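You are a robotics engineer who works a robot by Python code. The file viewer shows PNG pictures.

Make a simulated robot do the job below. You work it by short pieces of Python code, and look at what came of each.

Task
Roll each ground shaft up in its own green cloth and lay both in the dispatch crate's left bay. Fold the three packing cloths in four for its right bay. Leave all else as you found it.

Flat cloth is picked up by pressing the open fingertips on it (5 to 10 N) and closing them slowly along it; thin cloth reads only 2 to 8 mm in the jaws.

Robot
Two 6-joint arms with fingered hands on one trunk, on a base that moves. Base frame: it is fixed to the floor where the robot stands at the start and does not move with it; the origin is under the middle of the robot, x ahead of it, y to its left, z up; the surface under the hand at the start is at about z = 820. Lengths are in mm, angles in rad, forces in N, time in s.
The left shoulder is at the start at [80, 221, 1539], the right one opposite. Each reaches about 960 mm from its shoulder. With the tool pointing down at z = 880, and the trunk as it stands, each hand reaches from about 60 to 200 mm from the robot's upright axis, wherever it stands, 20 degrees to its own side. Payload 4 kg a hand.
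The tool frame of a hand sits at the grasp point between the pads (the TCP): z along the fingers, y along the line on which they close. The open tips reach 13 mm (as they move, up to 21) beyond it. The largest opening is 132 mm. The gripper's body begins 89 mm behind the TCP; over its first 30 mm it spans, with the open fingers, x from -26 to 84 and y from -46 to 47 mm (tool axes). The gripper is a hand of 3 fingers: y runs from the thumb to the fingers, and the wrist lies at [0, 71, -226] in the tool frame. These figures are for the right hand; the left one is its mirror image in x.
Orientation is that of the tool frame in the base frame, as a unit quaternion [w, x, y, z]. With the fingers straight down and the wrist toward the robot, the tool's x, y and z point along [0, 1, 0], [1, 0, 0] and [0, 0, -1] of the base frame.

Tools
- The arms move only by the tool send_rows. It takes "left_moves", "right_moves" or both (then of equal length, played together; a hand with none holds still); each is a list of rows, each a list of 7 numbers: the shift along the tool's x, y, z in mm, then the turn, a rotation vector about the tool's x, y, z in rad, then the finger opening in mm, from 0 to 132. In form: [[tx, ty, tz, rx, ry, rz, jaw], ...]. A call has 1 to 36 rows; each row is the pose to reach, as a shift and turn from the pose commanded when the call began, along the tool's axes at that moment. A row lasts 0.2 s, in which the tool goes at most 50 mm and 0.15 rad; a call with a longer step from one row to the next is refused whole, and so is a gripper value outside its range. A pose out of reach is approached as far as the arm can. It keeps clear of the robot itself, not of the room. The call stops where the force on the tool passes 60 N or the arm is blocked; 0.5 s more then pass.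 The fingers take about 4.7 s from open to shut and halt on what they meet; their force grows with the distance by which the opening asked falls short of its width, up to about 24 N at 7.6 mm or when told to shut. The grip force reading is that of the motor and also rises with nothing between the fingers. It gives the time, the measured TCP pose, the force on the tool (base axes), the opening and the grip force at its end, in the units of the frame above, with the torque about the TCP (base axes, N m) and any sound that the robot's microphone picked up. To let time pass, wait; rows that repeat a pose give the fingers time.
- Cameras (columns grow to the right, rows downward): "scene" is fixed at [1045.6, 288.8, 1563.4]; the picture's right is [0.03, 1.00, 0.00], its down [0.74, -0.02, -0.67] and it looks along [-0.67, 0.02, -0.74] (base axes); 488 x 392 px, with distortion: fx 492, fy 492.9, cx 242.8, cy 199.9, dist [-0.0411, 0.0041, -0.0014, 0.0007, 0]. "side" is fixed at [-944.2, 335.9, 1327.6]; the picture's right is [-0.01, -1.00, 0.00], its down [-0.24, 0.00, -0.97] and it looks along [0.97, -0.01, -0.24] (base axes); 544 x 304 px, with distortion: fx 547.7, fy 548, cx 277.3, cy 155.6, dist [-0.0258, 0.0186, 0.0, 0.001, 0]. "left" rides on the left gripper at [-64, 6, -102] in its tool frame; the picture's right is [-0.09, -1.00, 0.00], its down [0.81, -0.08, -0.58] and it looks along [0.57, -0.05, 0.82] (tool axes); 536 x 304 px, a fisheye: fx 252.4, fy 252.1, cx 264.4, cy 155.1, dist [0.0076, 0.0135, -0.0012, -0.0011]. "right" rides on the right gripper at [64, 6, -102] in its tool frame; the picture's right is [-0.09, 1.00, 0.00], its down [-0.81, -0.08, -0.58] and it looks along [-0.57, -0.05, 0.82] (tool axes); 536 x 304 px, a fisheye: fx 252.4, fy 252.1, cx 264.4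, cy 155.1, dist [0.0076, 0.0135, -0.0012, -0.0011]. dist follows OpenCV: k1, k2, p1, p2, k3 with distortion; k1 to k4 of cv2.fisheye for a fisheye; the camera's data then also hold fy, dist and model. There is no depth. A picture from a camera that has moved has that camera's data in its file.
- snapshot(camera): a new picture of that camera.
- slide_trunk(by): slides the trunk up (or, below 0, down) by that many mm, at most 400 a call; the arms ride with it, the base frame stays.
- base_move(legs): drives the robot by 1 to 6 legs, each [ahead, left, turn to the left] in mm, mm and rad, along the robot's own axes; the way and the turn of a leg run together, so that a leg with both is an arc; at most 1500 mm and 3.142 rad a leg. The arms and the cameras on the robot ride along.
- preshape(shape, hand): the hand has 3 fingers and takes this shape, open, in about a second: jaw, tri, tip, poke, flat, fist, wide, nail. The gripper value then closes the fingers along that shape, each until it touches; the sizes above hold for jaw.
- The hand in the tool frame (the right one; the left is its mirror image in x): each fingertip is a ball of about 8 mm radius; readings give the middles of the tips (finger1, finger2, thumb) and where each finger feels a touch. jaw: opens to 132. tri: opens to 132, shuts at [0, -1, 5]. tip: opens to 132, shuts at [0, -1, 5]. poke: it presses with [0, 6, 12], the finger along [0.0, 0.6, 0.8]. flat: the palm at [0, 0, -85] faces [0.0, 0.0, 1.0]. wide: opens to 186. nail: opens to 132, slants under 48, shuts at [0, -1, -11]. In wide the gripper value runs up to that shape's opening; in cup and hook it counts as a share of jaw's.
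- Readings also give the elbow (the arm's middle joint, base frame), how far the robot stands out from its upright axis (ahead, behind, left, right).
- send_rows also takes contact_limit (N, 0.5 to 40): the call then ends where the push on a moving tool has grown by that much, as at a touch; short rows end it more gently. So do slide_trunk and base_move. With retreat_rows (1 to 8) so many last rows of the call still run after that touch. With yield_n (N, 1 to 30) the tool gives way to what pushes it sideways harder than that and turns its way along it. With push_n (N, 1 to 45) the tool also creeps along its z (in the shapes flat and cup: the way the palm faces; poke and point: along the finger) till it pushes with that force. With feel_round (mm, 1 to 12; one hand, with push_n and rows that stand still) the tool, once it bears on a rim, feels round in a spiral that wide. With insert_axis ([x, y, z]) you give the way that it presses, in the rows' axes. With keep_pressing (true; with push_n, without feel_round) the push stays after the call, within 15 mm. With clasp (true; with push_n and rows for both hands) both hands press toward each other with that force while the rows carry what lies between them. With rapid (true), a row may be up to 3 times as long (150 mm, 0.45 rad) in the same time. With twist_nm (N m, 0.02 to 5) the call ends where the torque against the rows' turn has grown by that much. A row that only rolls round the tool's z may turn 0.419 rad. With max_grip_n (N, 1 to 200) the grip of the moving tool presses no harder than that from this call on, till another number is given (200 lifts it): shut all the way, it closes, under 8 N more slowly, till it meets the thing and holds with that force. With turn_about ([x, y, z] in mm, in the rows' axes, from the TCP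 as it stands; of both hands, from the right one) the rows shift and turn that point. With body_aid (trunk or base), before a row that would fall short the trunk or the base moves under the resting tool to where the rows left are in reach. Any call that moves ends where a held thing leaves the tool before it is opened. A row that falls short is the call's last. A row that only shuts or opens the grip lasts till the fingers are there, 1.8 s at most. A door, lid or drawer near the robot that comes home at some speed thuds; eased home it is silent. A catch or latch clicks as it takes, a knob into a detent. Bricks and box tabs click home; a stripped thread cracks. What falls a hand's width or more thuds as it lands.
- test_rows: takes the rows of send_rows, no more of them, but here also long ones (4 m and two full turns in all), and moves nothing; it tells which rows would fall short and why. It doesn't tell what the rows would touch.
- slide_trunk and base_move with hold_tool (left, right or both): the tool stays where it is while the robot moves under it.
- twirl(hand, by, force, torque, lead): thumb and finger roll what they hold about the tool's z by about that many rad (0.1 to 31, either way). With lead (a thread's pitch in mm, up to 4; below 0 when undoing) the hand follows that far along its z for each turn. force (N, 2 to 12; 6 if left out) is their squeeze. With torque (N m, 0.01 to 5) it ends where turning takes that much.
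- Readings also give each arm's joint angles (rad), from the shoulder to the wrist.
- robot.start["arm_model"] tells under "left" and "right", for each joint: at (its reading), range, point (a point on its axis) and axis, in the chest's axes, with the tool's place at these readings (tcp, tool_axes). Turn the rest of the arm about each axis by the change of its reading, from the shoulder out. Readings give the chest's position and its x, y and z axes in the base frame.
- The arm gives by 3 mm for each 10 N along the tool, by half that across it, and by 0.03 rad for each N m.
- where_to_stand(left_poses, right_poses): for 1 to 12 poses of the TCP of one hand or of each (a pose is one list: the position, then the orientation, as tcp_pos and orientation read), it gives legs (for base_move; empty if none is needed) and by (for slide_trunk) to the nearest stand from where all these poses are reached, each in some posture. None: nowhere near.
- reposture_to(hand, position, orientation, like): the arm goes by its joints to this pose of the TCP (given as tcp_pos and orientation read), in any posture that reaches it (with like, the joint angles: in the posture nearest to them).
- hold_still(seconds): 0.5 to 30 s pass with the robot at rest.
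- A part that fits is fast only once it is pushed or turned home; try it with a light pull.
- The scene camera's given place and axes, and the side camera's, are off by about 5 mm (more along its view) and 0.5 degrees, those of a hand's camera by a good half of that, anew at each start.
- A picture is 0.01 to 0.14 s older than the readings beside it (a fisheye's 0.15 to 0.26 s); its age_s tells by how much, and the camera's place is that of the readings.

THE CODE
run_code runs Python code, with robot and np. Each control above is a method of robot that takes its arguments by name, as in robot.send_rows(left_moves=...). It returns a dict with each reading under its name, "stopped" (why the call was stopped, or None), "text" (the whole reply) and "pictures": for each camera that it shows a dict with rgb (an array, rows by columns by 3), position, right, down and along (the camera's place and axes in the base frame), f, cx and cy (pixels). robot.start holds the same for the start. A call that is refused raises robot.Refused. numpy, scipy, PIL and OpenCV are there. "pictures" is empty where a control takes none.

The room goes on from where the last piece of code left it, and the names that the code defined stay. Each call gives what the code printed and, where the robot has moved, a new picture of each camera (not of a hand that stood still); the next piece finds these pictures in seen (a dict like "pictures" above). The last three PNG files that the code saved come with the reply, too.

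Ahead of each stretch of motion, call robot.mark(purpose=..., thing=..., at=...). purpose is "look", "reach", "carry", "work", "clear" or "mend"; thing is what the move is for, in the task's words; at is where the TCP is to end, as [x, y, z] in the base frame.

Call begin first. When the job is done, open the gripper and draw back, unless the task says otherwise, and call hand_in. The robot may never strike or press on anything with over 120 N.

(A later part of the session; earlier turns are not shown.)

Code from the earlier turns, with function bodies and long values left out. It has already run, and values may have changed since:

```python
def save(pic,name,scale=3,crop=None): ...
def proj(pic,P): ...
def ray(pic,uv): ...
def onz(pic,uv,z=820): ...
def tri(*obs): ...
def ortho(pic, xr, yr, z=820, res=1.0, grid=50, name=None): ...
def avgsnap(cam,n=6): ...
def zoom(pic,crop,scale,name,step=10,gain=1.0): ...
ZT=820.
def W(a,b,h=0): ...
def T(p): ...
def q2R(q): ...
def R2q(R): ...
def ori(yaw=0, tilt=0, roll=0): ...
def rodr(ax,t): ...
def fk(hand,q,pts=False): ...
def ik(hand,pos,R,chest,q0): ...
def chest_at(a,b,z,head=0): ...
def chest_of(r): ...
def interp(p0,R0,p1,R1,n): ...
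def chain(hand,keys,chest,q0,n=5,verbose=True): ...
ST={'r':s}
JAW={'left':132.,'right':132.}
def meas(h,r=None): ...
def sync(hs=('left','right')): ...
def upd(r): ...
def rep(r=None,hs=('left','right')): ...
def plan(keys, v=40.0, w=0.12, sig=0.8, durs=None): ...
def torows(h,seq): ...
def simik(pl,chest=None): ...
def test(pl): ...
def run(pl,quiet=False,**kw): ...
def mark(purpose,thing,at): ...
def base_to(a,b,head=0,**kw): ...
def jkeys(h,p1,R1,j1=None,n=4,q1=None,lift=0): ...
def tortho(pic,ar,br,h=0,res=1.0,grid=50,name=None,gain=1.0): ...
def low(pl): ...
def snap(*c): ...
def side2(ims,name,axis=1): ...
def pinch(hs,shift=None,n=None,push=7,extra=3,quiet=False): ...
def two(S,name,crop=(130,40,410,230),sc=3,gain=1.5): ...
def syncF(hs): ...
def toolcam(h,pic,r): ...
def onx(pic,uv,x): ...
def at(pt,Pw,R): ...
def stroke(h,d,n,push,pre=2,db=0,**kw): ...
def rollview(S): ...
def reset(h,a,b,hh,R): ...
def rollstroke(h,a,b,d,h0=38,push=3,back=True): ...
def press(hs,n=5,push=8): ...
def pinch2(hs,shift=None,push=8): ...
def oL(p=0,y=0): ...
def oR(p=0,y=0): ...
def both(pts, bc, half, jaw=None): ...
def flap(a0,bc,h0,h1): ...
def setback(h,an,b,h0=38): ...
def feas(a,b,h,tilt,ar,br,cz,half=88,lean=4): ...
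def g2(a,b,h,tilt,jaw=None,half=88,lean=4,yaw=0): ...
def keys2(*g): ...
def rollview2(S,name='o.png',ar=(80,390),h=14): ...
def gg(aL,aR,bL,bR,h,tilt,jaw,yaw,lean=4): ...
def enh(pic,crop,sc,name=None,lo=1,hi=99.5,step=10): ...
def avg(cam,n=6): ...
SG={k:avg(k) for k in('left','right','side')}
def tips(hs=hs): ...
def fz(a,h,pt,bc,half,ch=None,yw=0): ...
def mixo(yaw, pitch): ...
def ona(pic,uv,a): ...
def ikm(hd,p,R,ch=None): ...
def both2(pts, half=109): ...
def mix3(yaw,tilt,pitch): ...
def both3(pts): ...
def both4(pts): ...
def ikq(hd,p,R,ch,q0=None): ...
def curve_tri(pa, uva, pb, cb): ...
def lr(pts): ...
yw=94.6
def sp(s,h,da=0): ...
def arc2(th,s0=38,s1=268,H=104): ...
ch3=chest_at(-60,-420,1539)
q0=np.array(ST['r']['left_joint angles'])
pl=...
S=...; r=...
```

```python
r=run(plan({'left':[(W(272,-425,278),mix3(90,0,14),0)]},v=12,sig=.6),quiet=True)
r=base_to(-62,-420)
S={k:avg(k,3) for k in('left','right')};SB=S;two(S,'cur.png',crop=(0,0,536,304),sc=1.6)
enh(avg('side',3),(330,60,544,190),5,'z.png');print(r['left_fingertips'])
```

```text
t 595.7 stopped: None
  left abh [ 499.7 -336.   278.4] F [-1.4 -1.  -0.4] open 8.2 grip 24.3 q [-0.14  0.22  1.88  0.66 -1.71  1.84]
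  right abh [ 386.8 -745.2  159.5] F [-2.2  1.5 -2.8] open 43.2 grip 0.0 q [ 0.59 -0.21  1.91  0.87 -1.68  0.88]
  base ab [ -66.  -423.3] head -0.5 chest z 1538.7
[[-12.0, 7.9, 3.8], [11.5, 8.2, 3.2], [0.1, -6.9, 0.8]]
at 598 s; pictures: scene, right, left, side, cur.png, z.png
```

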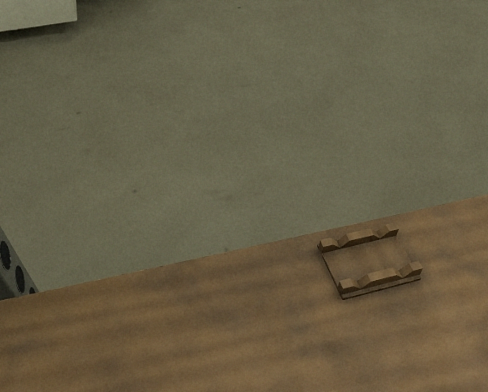

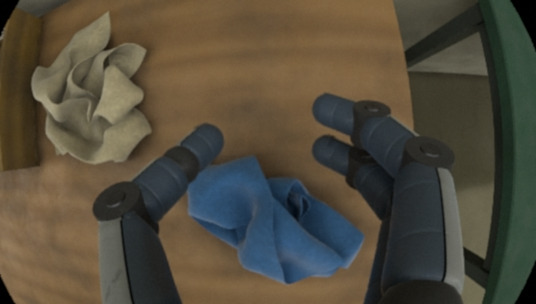

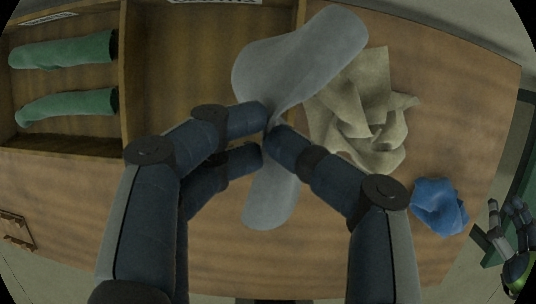

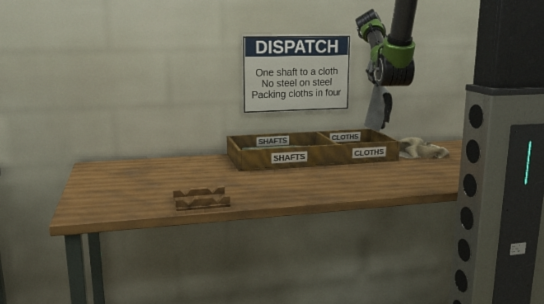

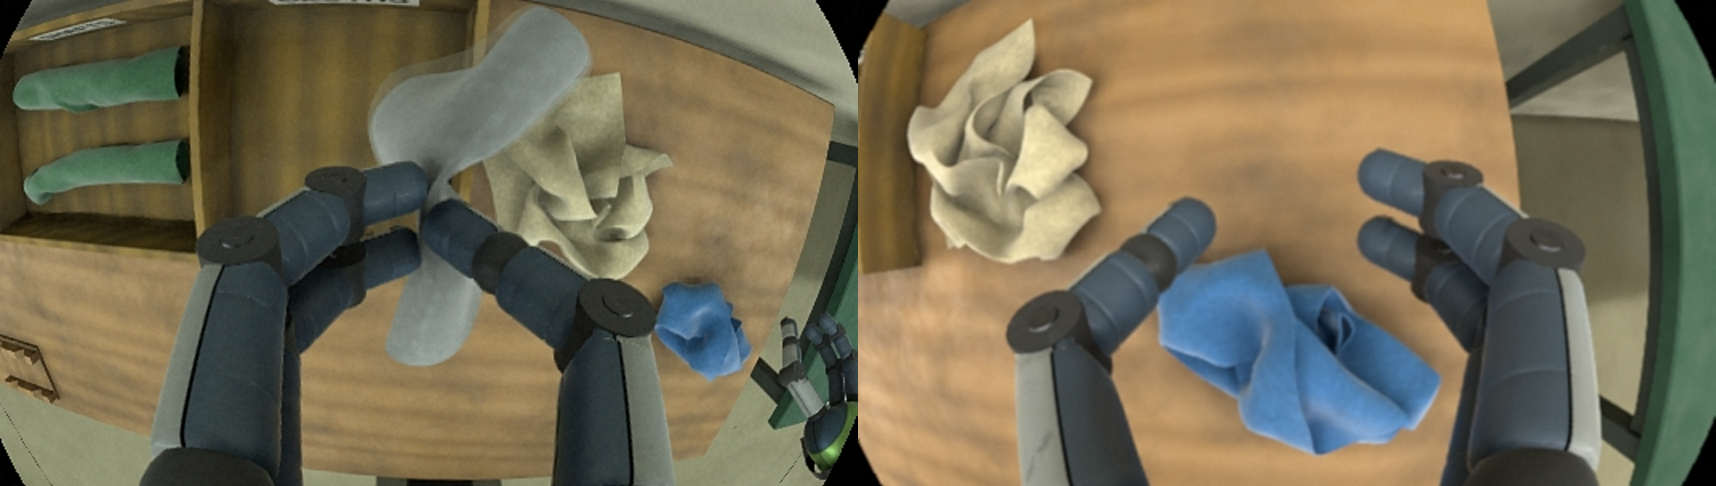

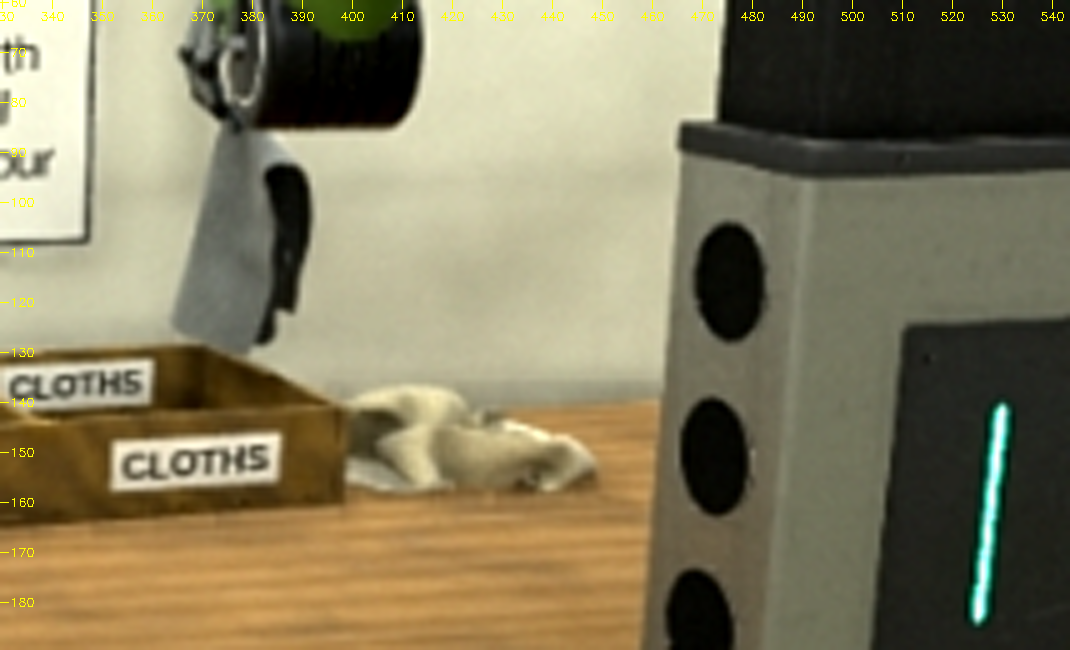

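```python
SB={k:avg(k,6) for k in('left','right','side')}
def cal(p):
    q=dict(p);q['cx']=p['cx']-3;q['cy']=p['cy']-3.5;return q
Sd=cal(SB['side']);enh(Sd,(350,75,410,145),12,'z.png',step=5)
print(proj(Sd,meas('left')[0]),proj(Sd,W(383,-375,80)),proj(Sd,W(634,-375,80)))
side2([tortho(SB['left'],(380,650),(-400,-120),80,.5,25,gain=1.8),tortho(SB['left'],(380,650),(-400,-120),10,.5,25,gain=1.8)],'o.png')
```

```text
[377.71738215  81.79211077] [398.71722415 139.40778674] [370.48011446 126.65017594]
at 598 s; pictures: z.png, o.png
```

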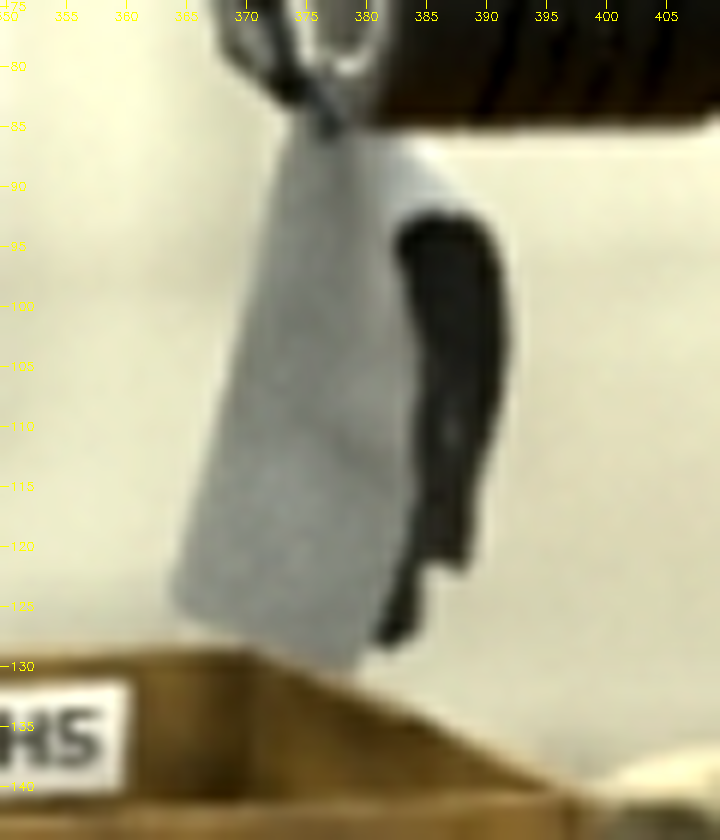

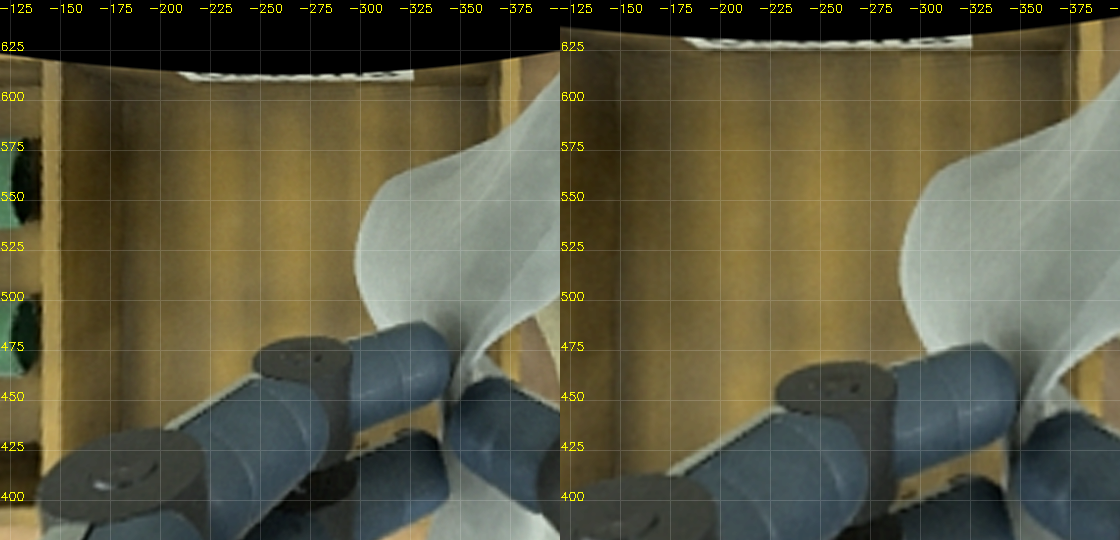

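```python
print([ikm('left',W(506,-330,h),mix3(90,tl,pt)) for h,tl,pt in((250,-25,14),(215,-40,12),(215,-45,8),(170,-40,6),(110,-25,4),(28,10,2),(28,20,2))])
pl=plan({'left':[(W(504,-330,262),mix3(90,-18,12),0),(W(507,-322,205),mix3(90,-42,8),0)]},v=12,w=.09,sig=.8);simik(pl);r=test(pl)
if 'short' not in r['text']:
    r=run(pl);print(r['left_fingertips'])
    S={k:avg(k,2) for k in('left','right')};two(S,'cur.png',crop=(0,0,536,304),sc=1.6)
    enh(avg('side',3),(330,70,420,170),9,'z.png',step=5)
```

```text
[0.36, 0.31, 0.28, 0.33, 0.47, 0.78, 0.81]
 ik left rows 11 worst 0.0 at 6 margin 0.29 dq 0.11 [ 0.18  0.29  1.25  1.43 -1.72  1.38]
every row is in reach
left fingertips at the last pose, as now bent (base frame): [[1123.0, -60.0, 1018.0], [1100.0, -65.0, 1015.0], [1112.0, -72.0, 1029.0]]
t 601.2 stopped: None
  left abh [ 507.6 -321.5  204.4] F [-0.9  0.8 -0.6] open 8.0 grip 24.3 q [ 0.18  0.27  1.28  1.43 -1.72  1.39]
  | left joints allow a turn about the tool's z of: [0.524, -1.396]
[[-12.0, 7.9, 3.8], [11.8, 6.2, 3.3], [0.5, -6.6, 1.4]]
at 602 s; pictures: scene, left, side, cur.png, z.png
```

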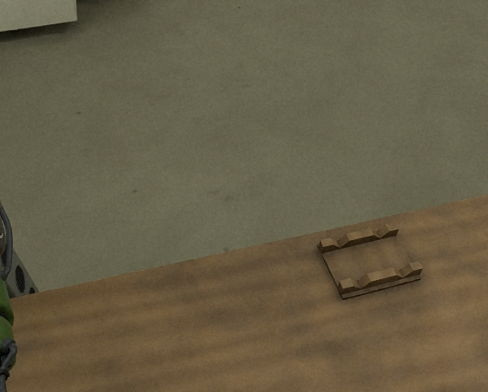

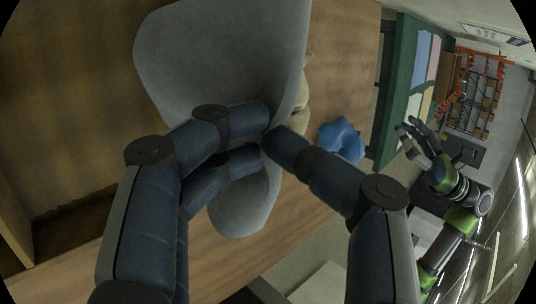

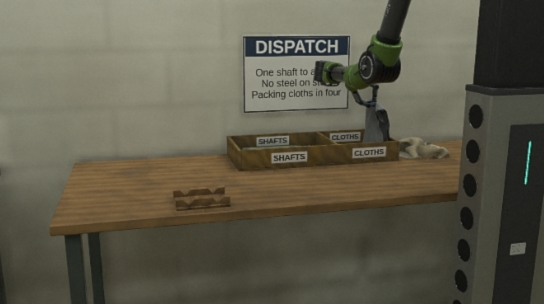

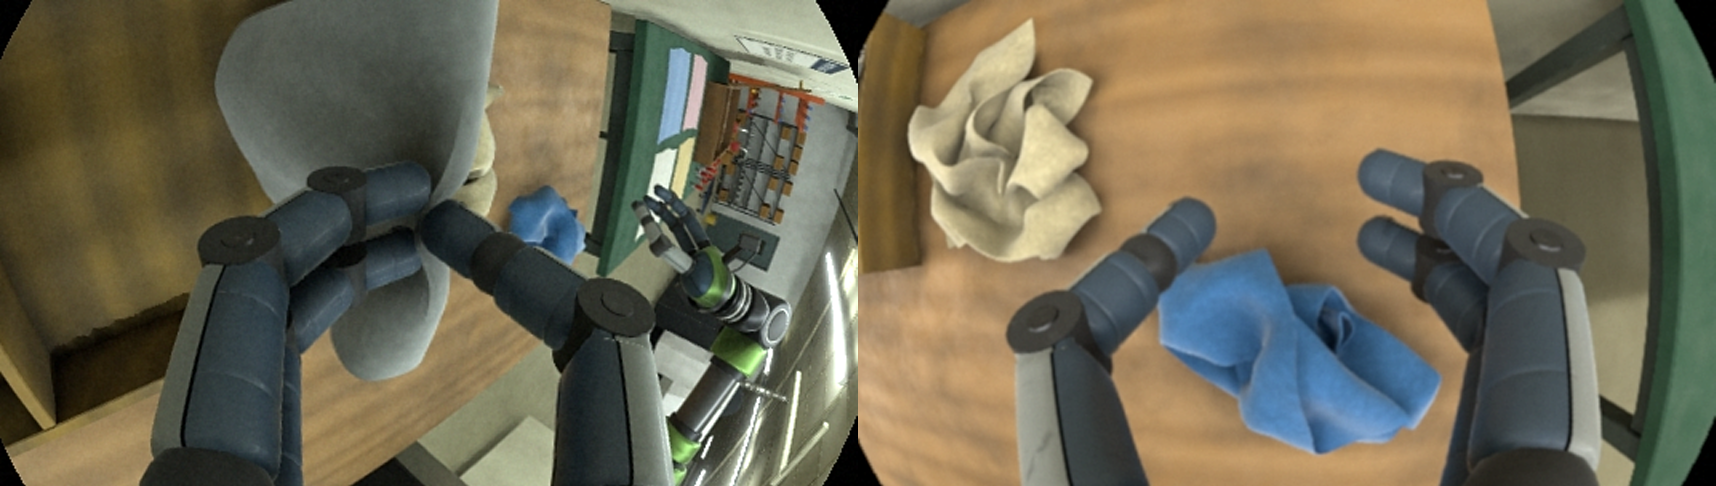

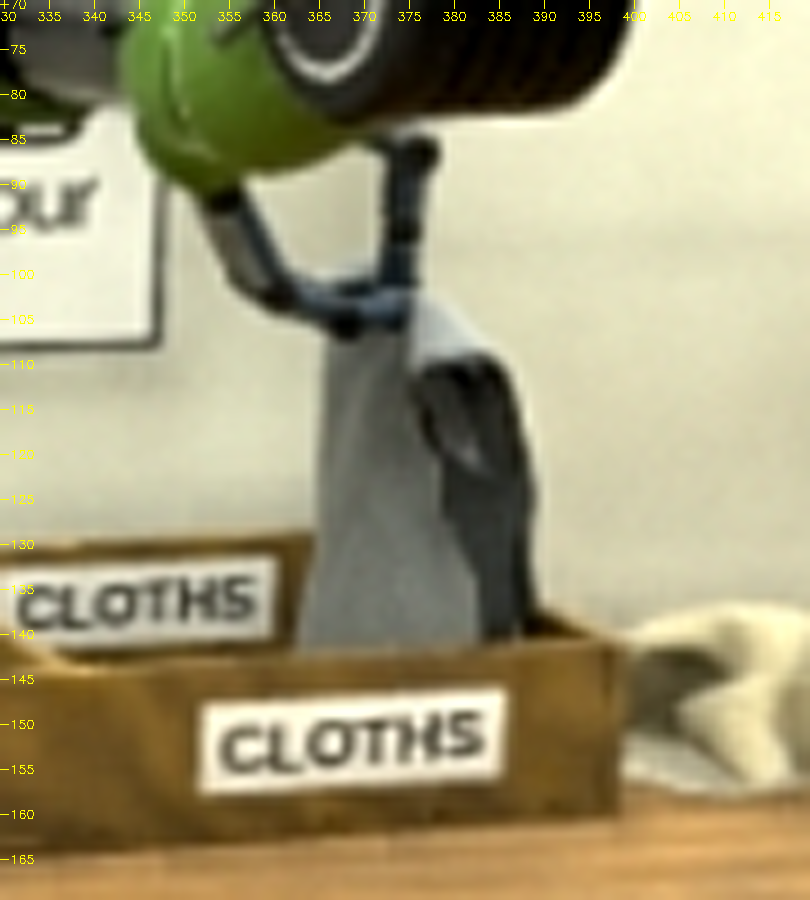

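```python
for u in((134,60),(148,15),(160,105),(172,128),(200,0)): print(u,T(onz(S['left'],u,ZT+45)).round(0))
```

```text
(134, 60) [ 539. -306.   45.]
(148, 15) [ 579. -324.   45.]
(160, 105) [ 490. -326.   45.]
(172, 128) [ 462. -335.   45.]
(200, 0) [ 591. -379.   45.]
at 602 s; pictures: none, as the robot has not moved
```

```python
pts=[(-336,196,-42,8),(-326,171,-38,7),(-281,137,-24,5),(-233,92,-4,4),(-206,52,14,3),(-200,31,21,2)]
pl=plan({'left':[(W(508,b,h),mix3(90,tl,pt),0) for b,h,tl,pt in pts]},v=[8,9,13,13,11,7],w=.1,sig=.7);simik(pl);r=test(pl)
if 'short' not in r['text']:
    r=run(pl);print(r['left_fingertips'])
    S={k:avg(k,2) for k in('left','right')};two(S,'cur.png',crop=(0,0,536,304),sc=1.6)
```

```text
ik left rows 25 worst 0.0 at 0 margin 0.29 dq 0.07 [-0.02  0.33  1.02  0.34 -1.32  1.51]
every row is in reach
left fingertips at the last pose, as now bent (base frame): [[1093.0, 64.0, 850.0], [1070.0, 57.0, 850.0], [1085.0, 47.0, 847.0]]
t 607.1 stopped: None
  left abh [ 508.5 -199.7   30.5] F [-0.1 -1.2  1.2] open 7.8 grip 23.4 q [-0.02  0.32  1.04  0.34 -1.34  1.51]
  | left joints allow a turn about the tool's z of: [1.222, -1.222]
[[-10.8, 6.9, 2.8], [11.8, 6.2, 3.3], [0.1, -5.6, 0.1]]
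at 608 s; pictures: scene, left, side, cur.png
```

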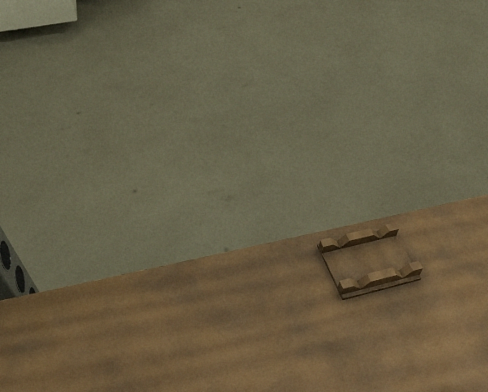

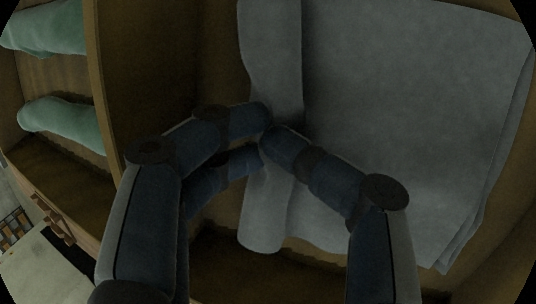

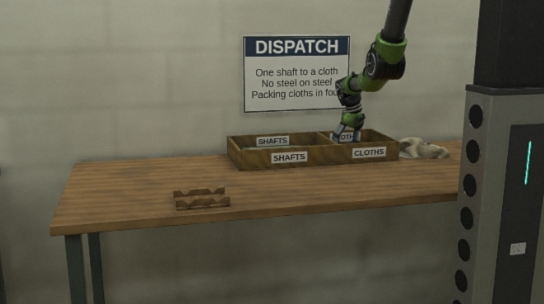

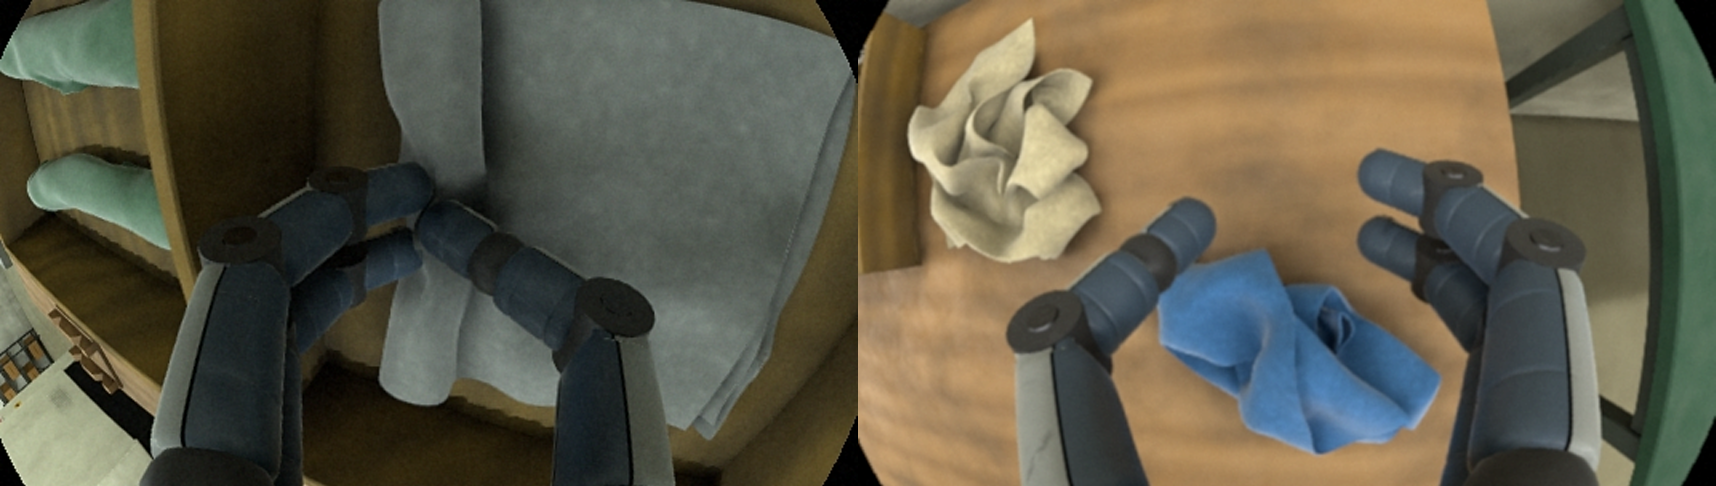

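```python
JAW['left']=8
mark('clear','grey packing cloth in the right bay',W(470,-270,200))
pl=plan({'left':[(W(508,-198,33),mix3(90,20,2),20),(W(508,-201,62),mix3(90,18,4),24),(W(500,-225,130),mix3(90,8,14),34),(W(470,-290,190),mix3(90,0,28),44)]},v=[5,9,18,24],w=.11,sig=.6);simik(pl)
r=run(pl)
S={k:avg(k,4) for k in('left','right')};two(S,'cur.png',crop=(0,0,536,304),sc=1.6)
tortho(S['left'],(380,650),(-400,-120),18,.35,25,gain=2,name='o.png');
```

```text
ik left rows 16 worst 0.0 at 0 margin 0.52 dq 0.1 [-0.04 -0.08  1.89  0.7  -1.36  1.45]
t 611.3 stopped: None
  left abh [ 471.1 -289.6  189.5] F [-0.2 -0.8 -0.2] open 41.8 grip 0.1 q [-0.05 -0.09  1.91  0.69 -1.35  1.46]
  | left joints allow a turn about the tool's z of: [1.222, -1.222]
at 611 s; pictures: scene, left, side, cur.png, o.png
```

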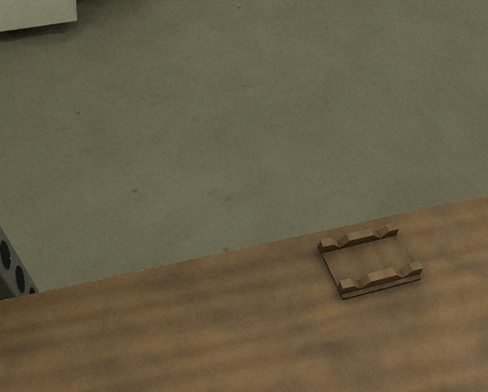

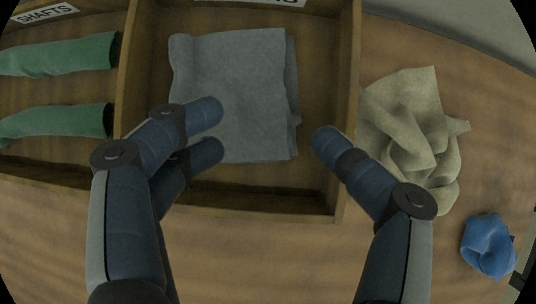

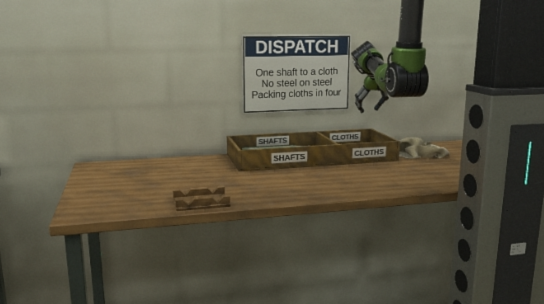

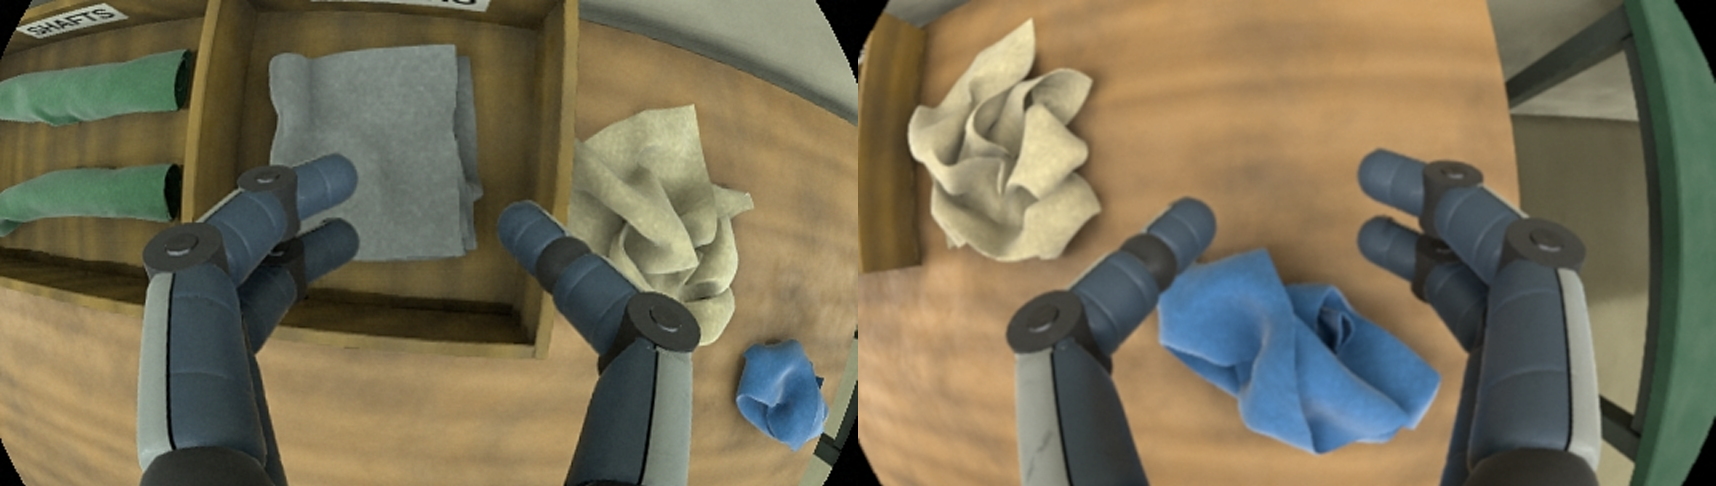

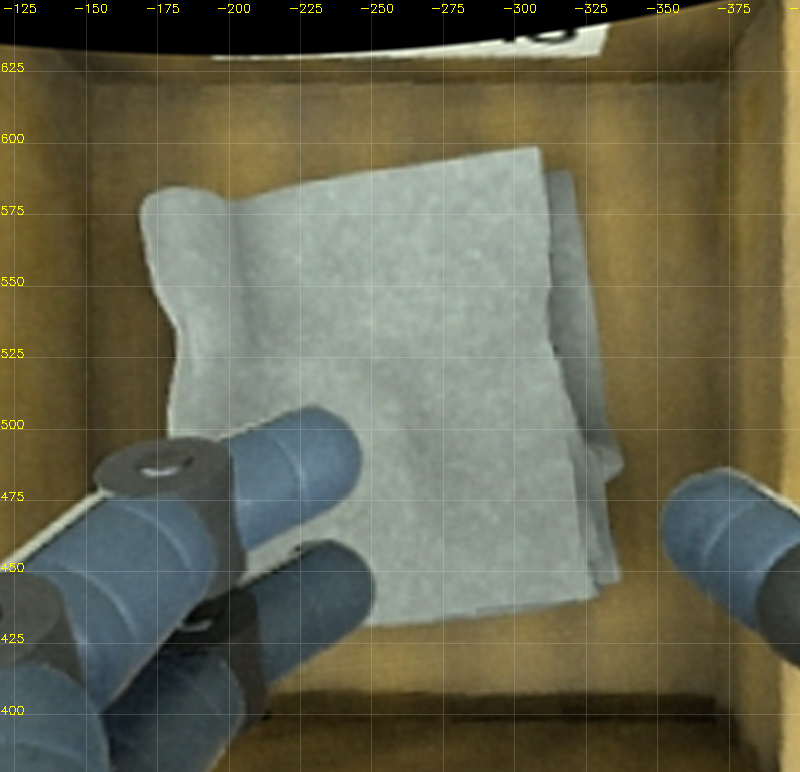

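```python
SC={k:avg(k,8) for k in('left','right','side')}
side2([enh(SC['right'],(20,0,170,175),5),enh(SC['left'],(345,55,495,230),5)],'z.png')
enh(SC['right'],(175,145,375,295),7,'z2.png');
```

```text
at 611 s; pictures: z.png, z2.png
```

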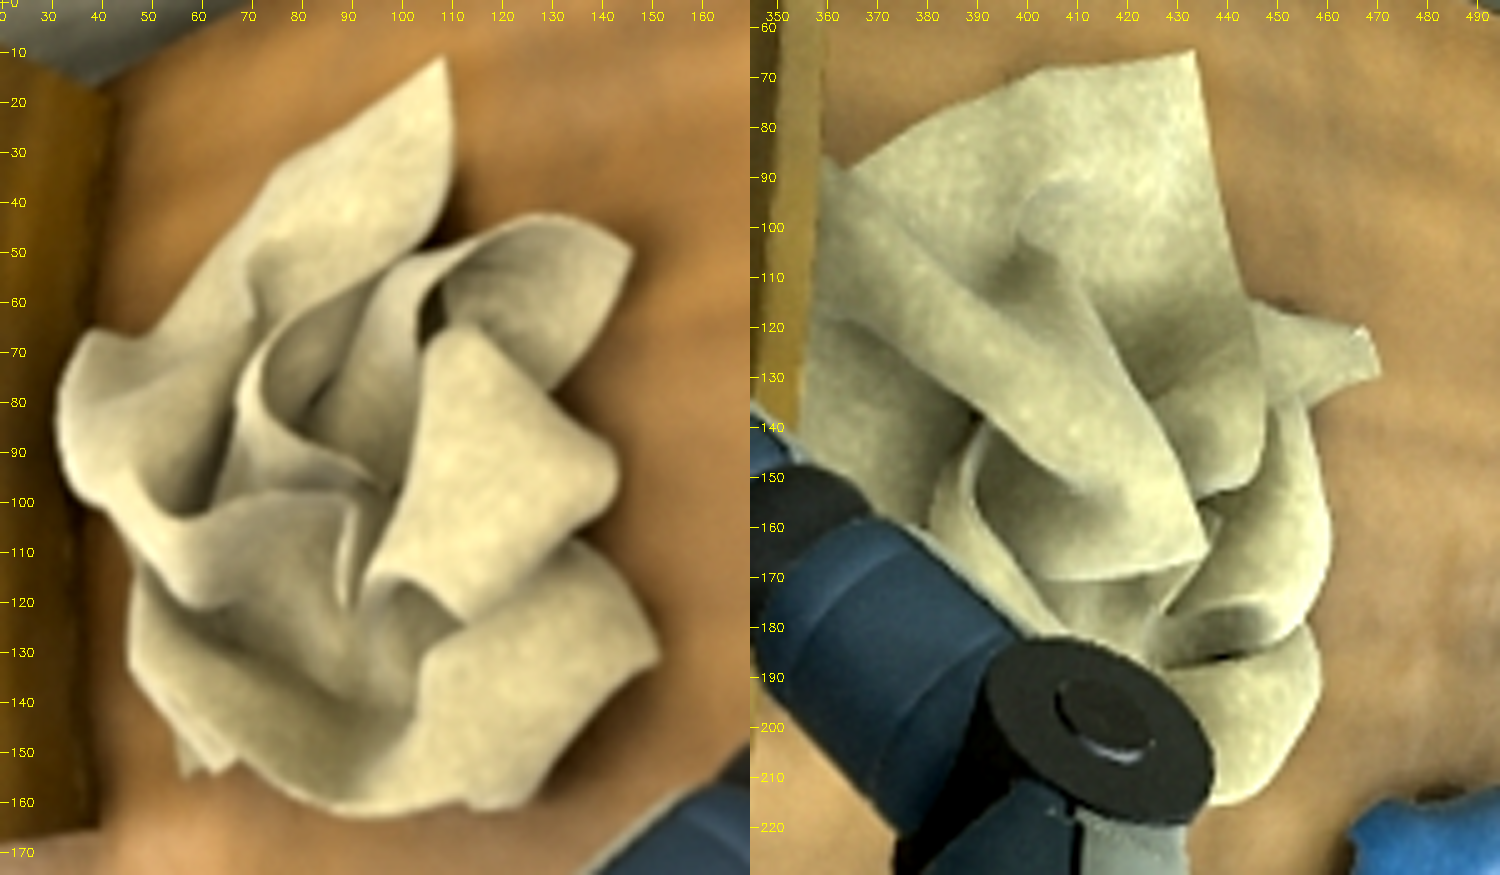

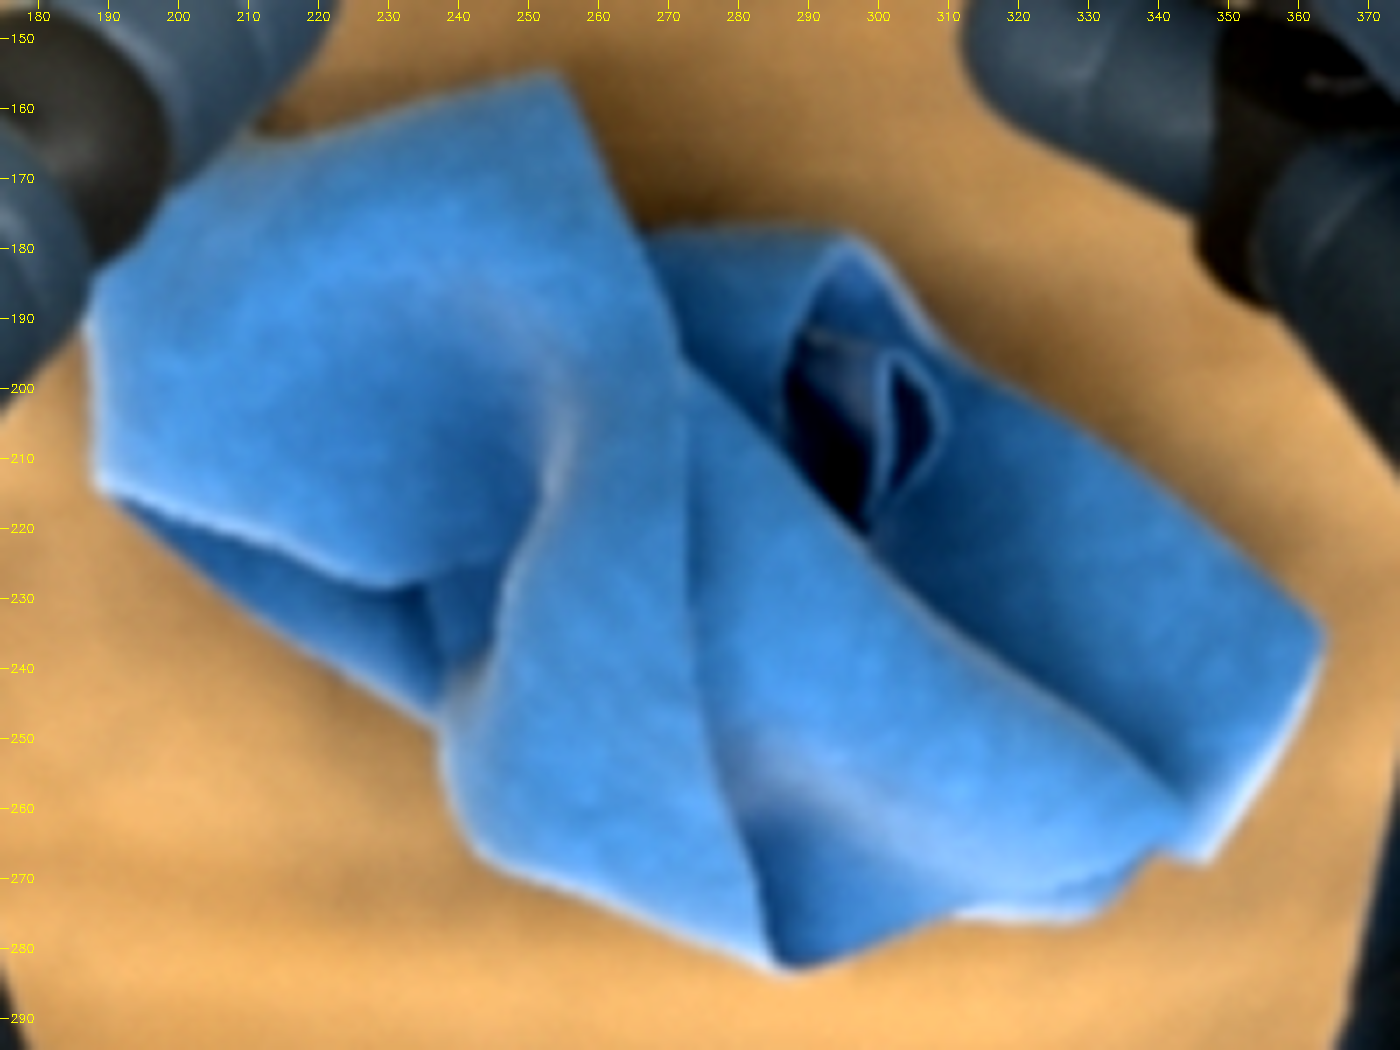

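```python
a1=enh(SG['right'],(210,0,360,90),6);a2=enh(SG['left'],(360,25,480,115),6)
a3=enh(SC['left'],(450,205,525,285),7);a4=enh(SB['left'],(400,170,480,245),7);a5=enh(SC['side'],(392,130,462,165),8)
def pad(im,h): return np.pad(im,((0,h-im.shape[0]),(0,0),(0,0)))
side2([a1,a2],'z.png');side2([pad(a3,560),pad(a4,560),pad(a5,560)],'z2.png')
Lc,Rc=SC['left'],SC['right']
for nm,ul,ur in(('K1',(433,65),(108,11)),('K2',(470,129),(146,50)),('K2b',(467,121),(128,43)),('K3',(458,190),(151,131)),('pt',(436,165),(97,98))):
    p,e=tri((Lc,ul),(Rc,ur));print(nm,T(p).round(1),e)
```

```text
K1 [ 594.6 -532.9    6.5] [0.2, 0.2]
K2 [ 509.6 -607.4   20. ] [0.1, 0.1]
K2b [ 519.6 -587.6   30.3] [0.6, 0.6]
K3 [ 412.4 -607.4   13. ] [0.3, 0.3]
pt [ 455.7 -537.3   27.2] [5.5, 5.5]
at 611 s; pictures: z.png, z2.png
```

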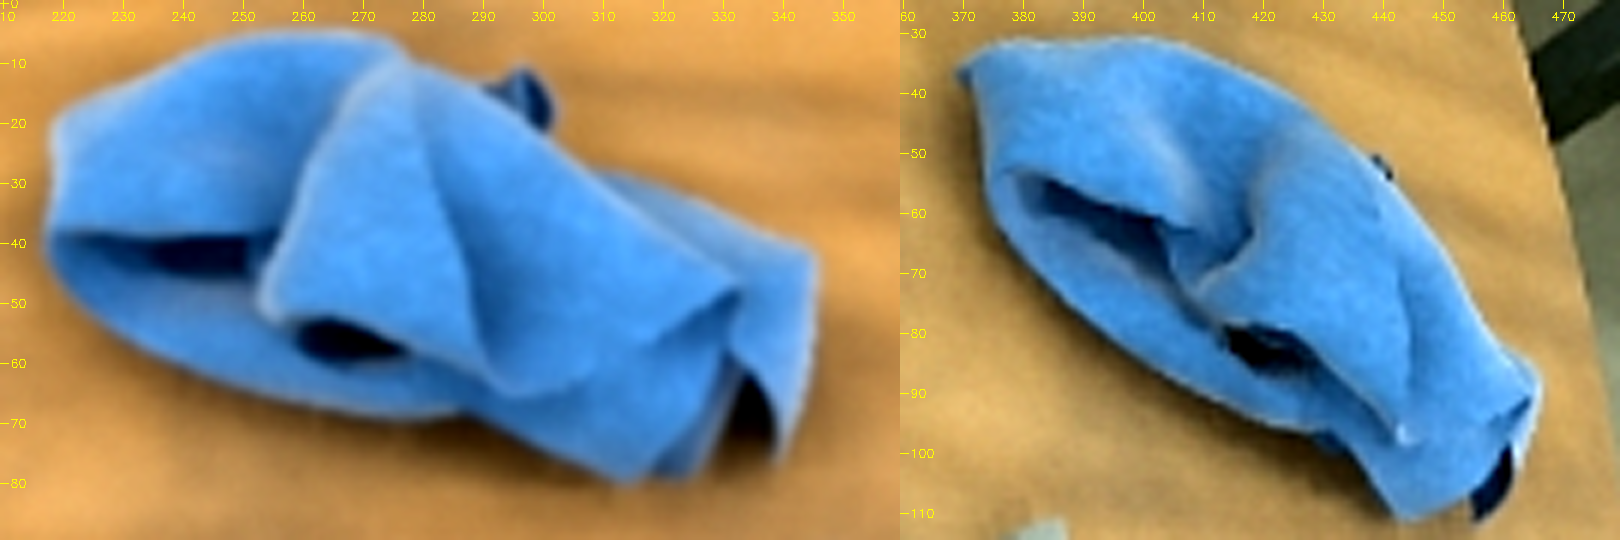

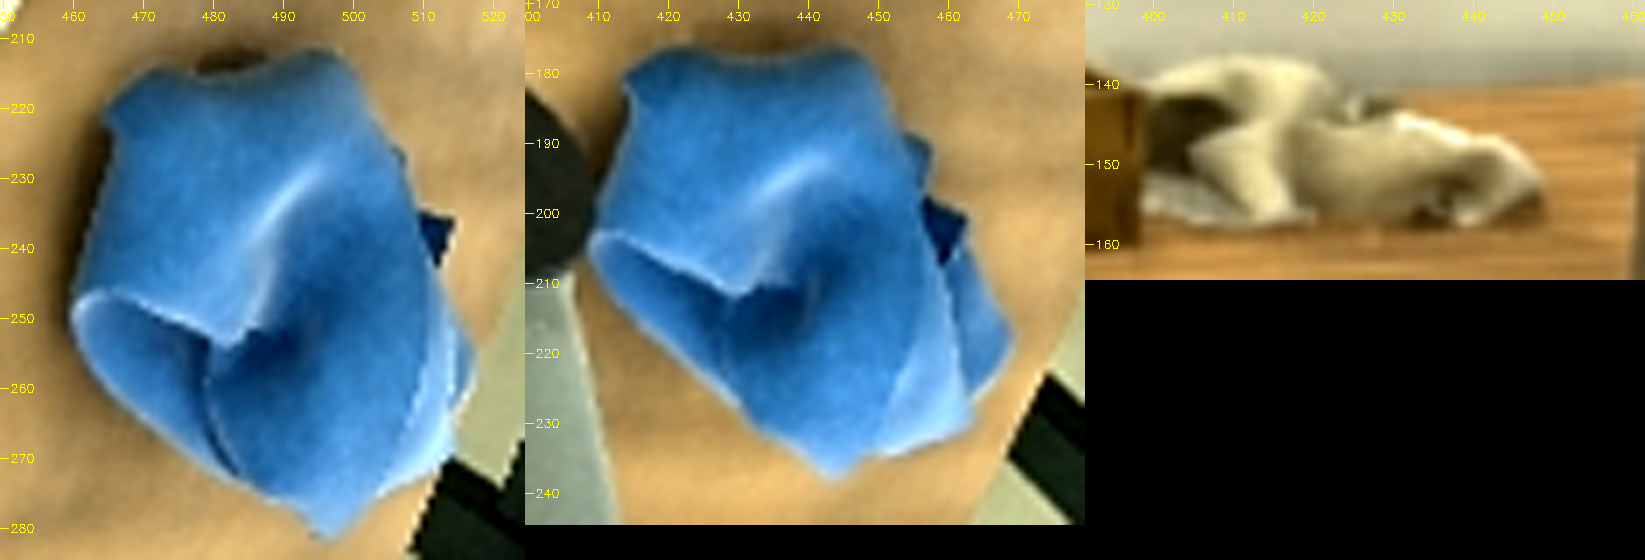

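```python
a1=enh(SG['right'],(100,0,205,45),8);a2=enh(SG['left'],(240,0,352,30),8)
a3=enh(SB['left'],(295,35,425,185),5);a4=enh(SC['right'],(35,95,160,175),8)
side2([pad(a1,400),pad(a2,400)],'z.png');side2([pad(a3,760),pad(a4,760)],'z2.png')
```

```text
at 611 s; pictures: z.png, z2.png
```

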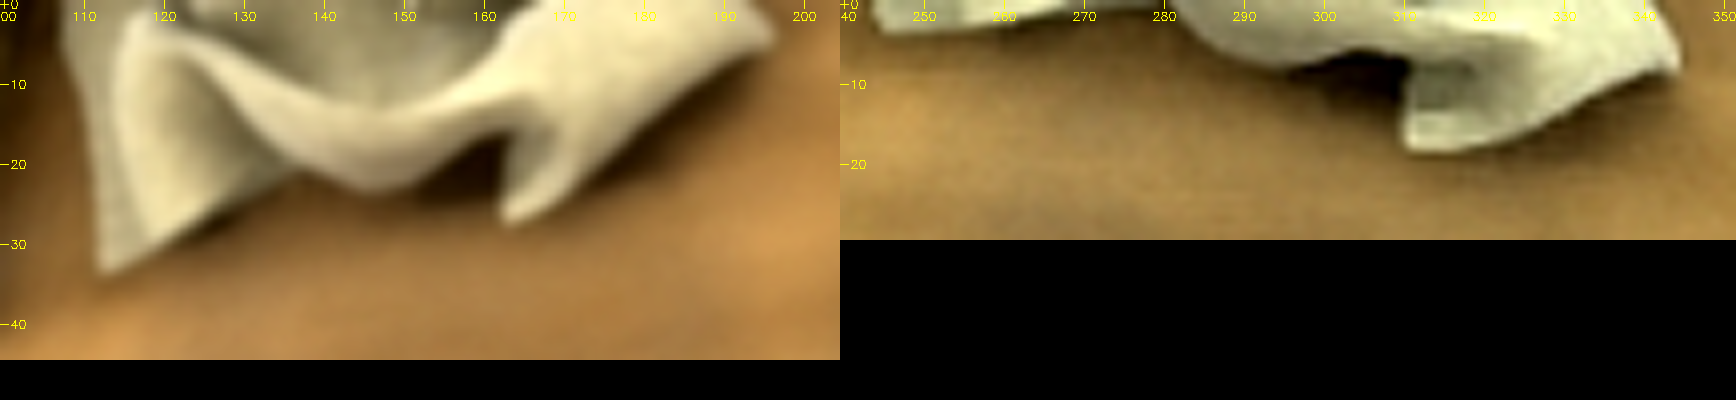

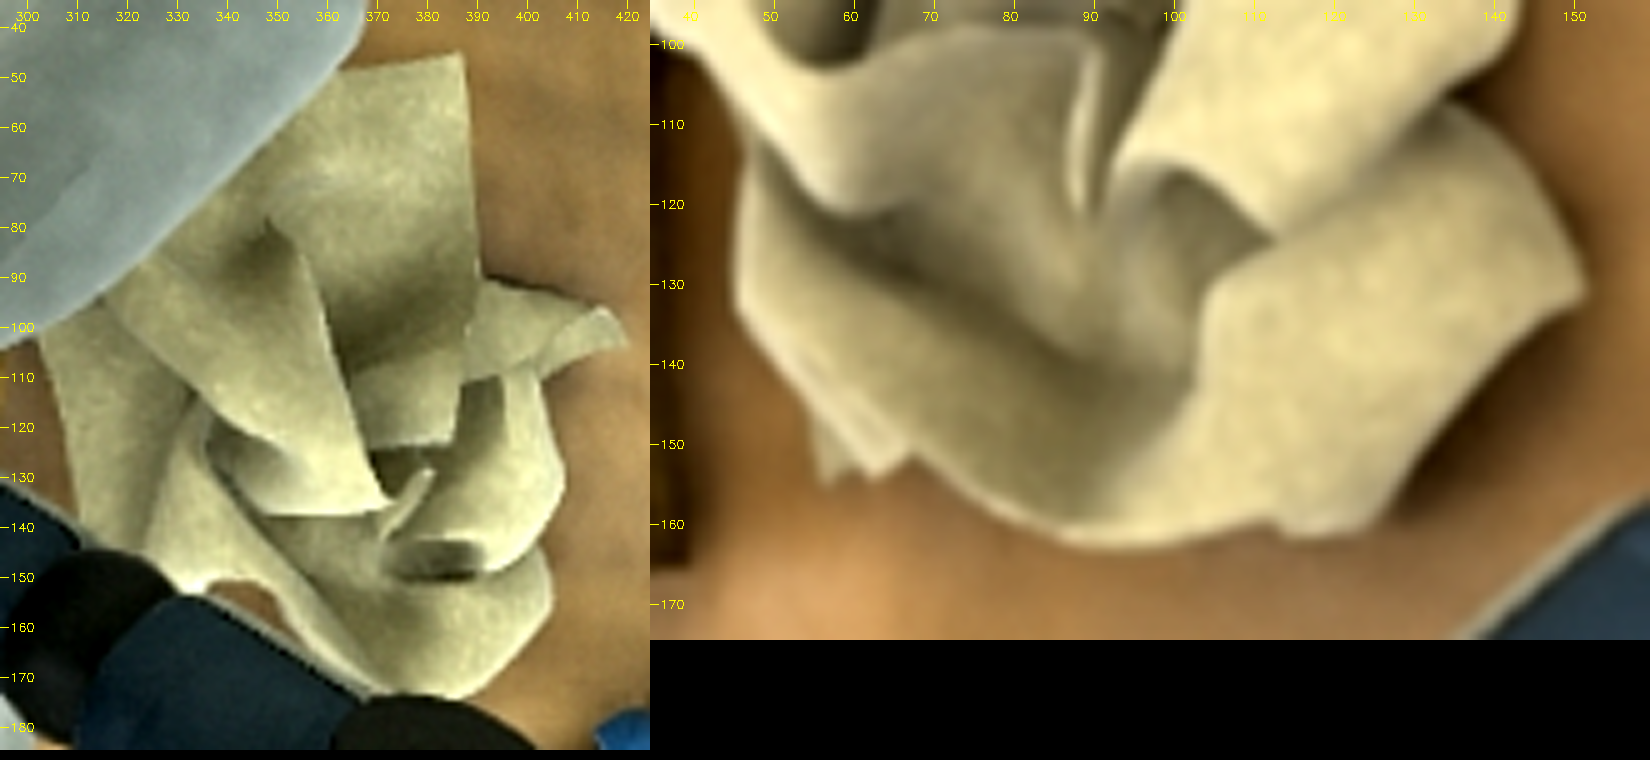

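```python
qL=np.array(ST['r']['left_joint angles']);qR=np.array(ST['r']['right_joint angles'])
for ar,br in((-66,-423),(-66,-490),(-110,-500)):
    c=chest_at(ar,br,1539);print(ar,br)
    for yw_ in(32,55,72): print('  L yaw',yw_,[ikq('left',W(412,-592,16),mix3(yw_,tl,pt),c,qL) for tl,pt in((15,0),(30,0),(45,0),(30,10))])
    print('  R',[ikq('right',W(508,-592,16),mix3(-85,tl,pt),c,qR) for tl,pt in((0,0),(0,8),(-15,0),(-15,8))])
for u,v in(((135,108),(452,180)),((124,159),(440,214)),((130,77),(456,137)),((112,65),(450,134)),((143,93),(461,158))):
    p,e=tri((Rc,u),(Lc,v));print(u,T(p).round(1),e)
```

```text
-66 -423
  L yaw 32 [-7.8, -3.24, -10.26, 0.45]
  L yaw 55 [-5.59, -14.58, -32.59, -4.87]
  L yaw 72 [-4.0, -22.14, -47.06, -11.21]
  R [0.64, 0.69, 0.21, 0.58]
-66 -490
  L yaw 32 [0.62, 0.72, 0.7, 0.84]
  L yaw 55 [0.71, 0.61, -4.64, 0.77]
  L yaw 72 [0.73, 0.43, -19.69, 0.68]
  R [0.69, 0.78, 0.38, 0.68]
-110 -500
  L yaw 32 [0.18, 0.55, 0.5, 0.72]
  L yaw 55 [0.35, -1.87, -16.2, 0.57]
  L yaw 72 [0.41, -9.97, -31.74, 0.4]
  R [-7.16, 0.55, -20.2, -5.96]
(135, 108) [ 435.1 -587.4   16. ] [6.7, 6.7]
(124, 159) [ 379.7 -569.5   21.1] [3.2, 3.2]
(130, 77) [ 488.3 -580.9   13.4] [5.8, 5.8]
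(112, 65) [ 497.9 -559.8   23.9] [1.9, 1.9]
(143, 93) [ 461.  -599.8   13.8] [2.4, 2.4]
at 611 s; pictures: none, as the robot has not moved
```

```python
mark('reach','corners of the cream packing cloth',W(392,-600,85))
r=base_to(-66,-488)
K={'left':[(W(420,-480,150),mix3(72,12,18),40),(W(385,-590,88),mix3(52,26,8),36)],
   'right':[(W(430,-800,155),mix3(-88,-6,24),40),(W(485,-775,135),mix3(-86,-12,14),36)]}
pl=plan(K,v=28,w=.11,sig=.8);simik(pl);r=test(pl)
if 'short' not in r['text']:
    r=run(pl)
    S={k:avg(k,5) for k in('left','right')};two(S,'cur.png',crop=(0,0,536,304),sc=1.7)
```

```text
t 613.2 stopped: None
  left abh [ 469.  -348.9  189.7] F [-0.3 -1.2  0.6] open 41.8 grip 0.0 q [-0.05 -0.09  1.91  0.69 -1.35  1.46]
  right abh [ 389.4 -805.1  159.9] F [-2.4  1.6 -2.2] open 43.5 grip 0.1 q [ 0.59 -0.2   1.91  0.87 -1.68  0.89]
  base ab [ -68.8 -489.2] head 0.0 chest z 1538.7
 ik left rows 13 worst 0.0 at 10 margin 0.59 dq 0.11 [-0.84  0.26  1.27  0.14 -1.4   1.72]
 ik right rows 13 worst 0.0 at 0 margin 0.19 dq 0.07 [ 0.41  0.24  1.37  0.9  -1.81  1.11]
every row is in reach
left fingertips at the last pose, as now bent (base frame): [[1076.0, -336.0, 920.0], [1054.0, -327.0, 916.0], [1046.0, -380.0, 888.0]]
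right fingertips at the last pose, as now bent (base frame): [[1217.0, -535.0, 947.0], [1194.0, -542.0, 942.0], [1185.0, -483.0, 957.0]]
t 617.2 stopped: None
  left abh [ 384.9 -592.3   87.9] F [-0.1 -0.7 -0.2] open 35.8 grip 0.2 q [-0.85  0.26  1.28  0.14 -1.41  1.72]
  right abh [ 485.1 -776.   135.1] F [-1.   1.  -1.6] open 35.5 grip 0.1 q [ 0.41  0.22  1.4   0.91 -1.82  1.11]
  | left joints allow a turn about the tool's z of: [4.887, -1.047] | right joints allow a turn about the tool's z of: [1.745, -0.349]
at 617 s; pictures: scene, right, left, side, cur.png
```

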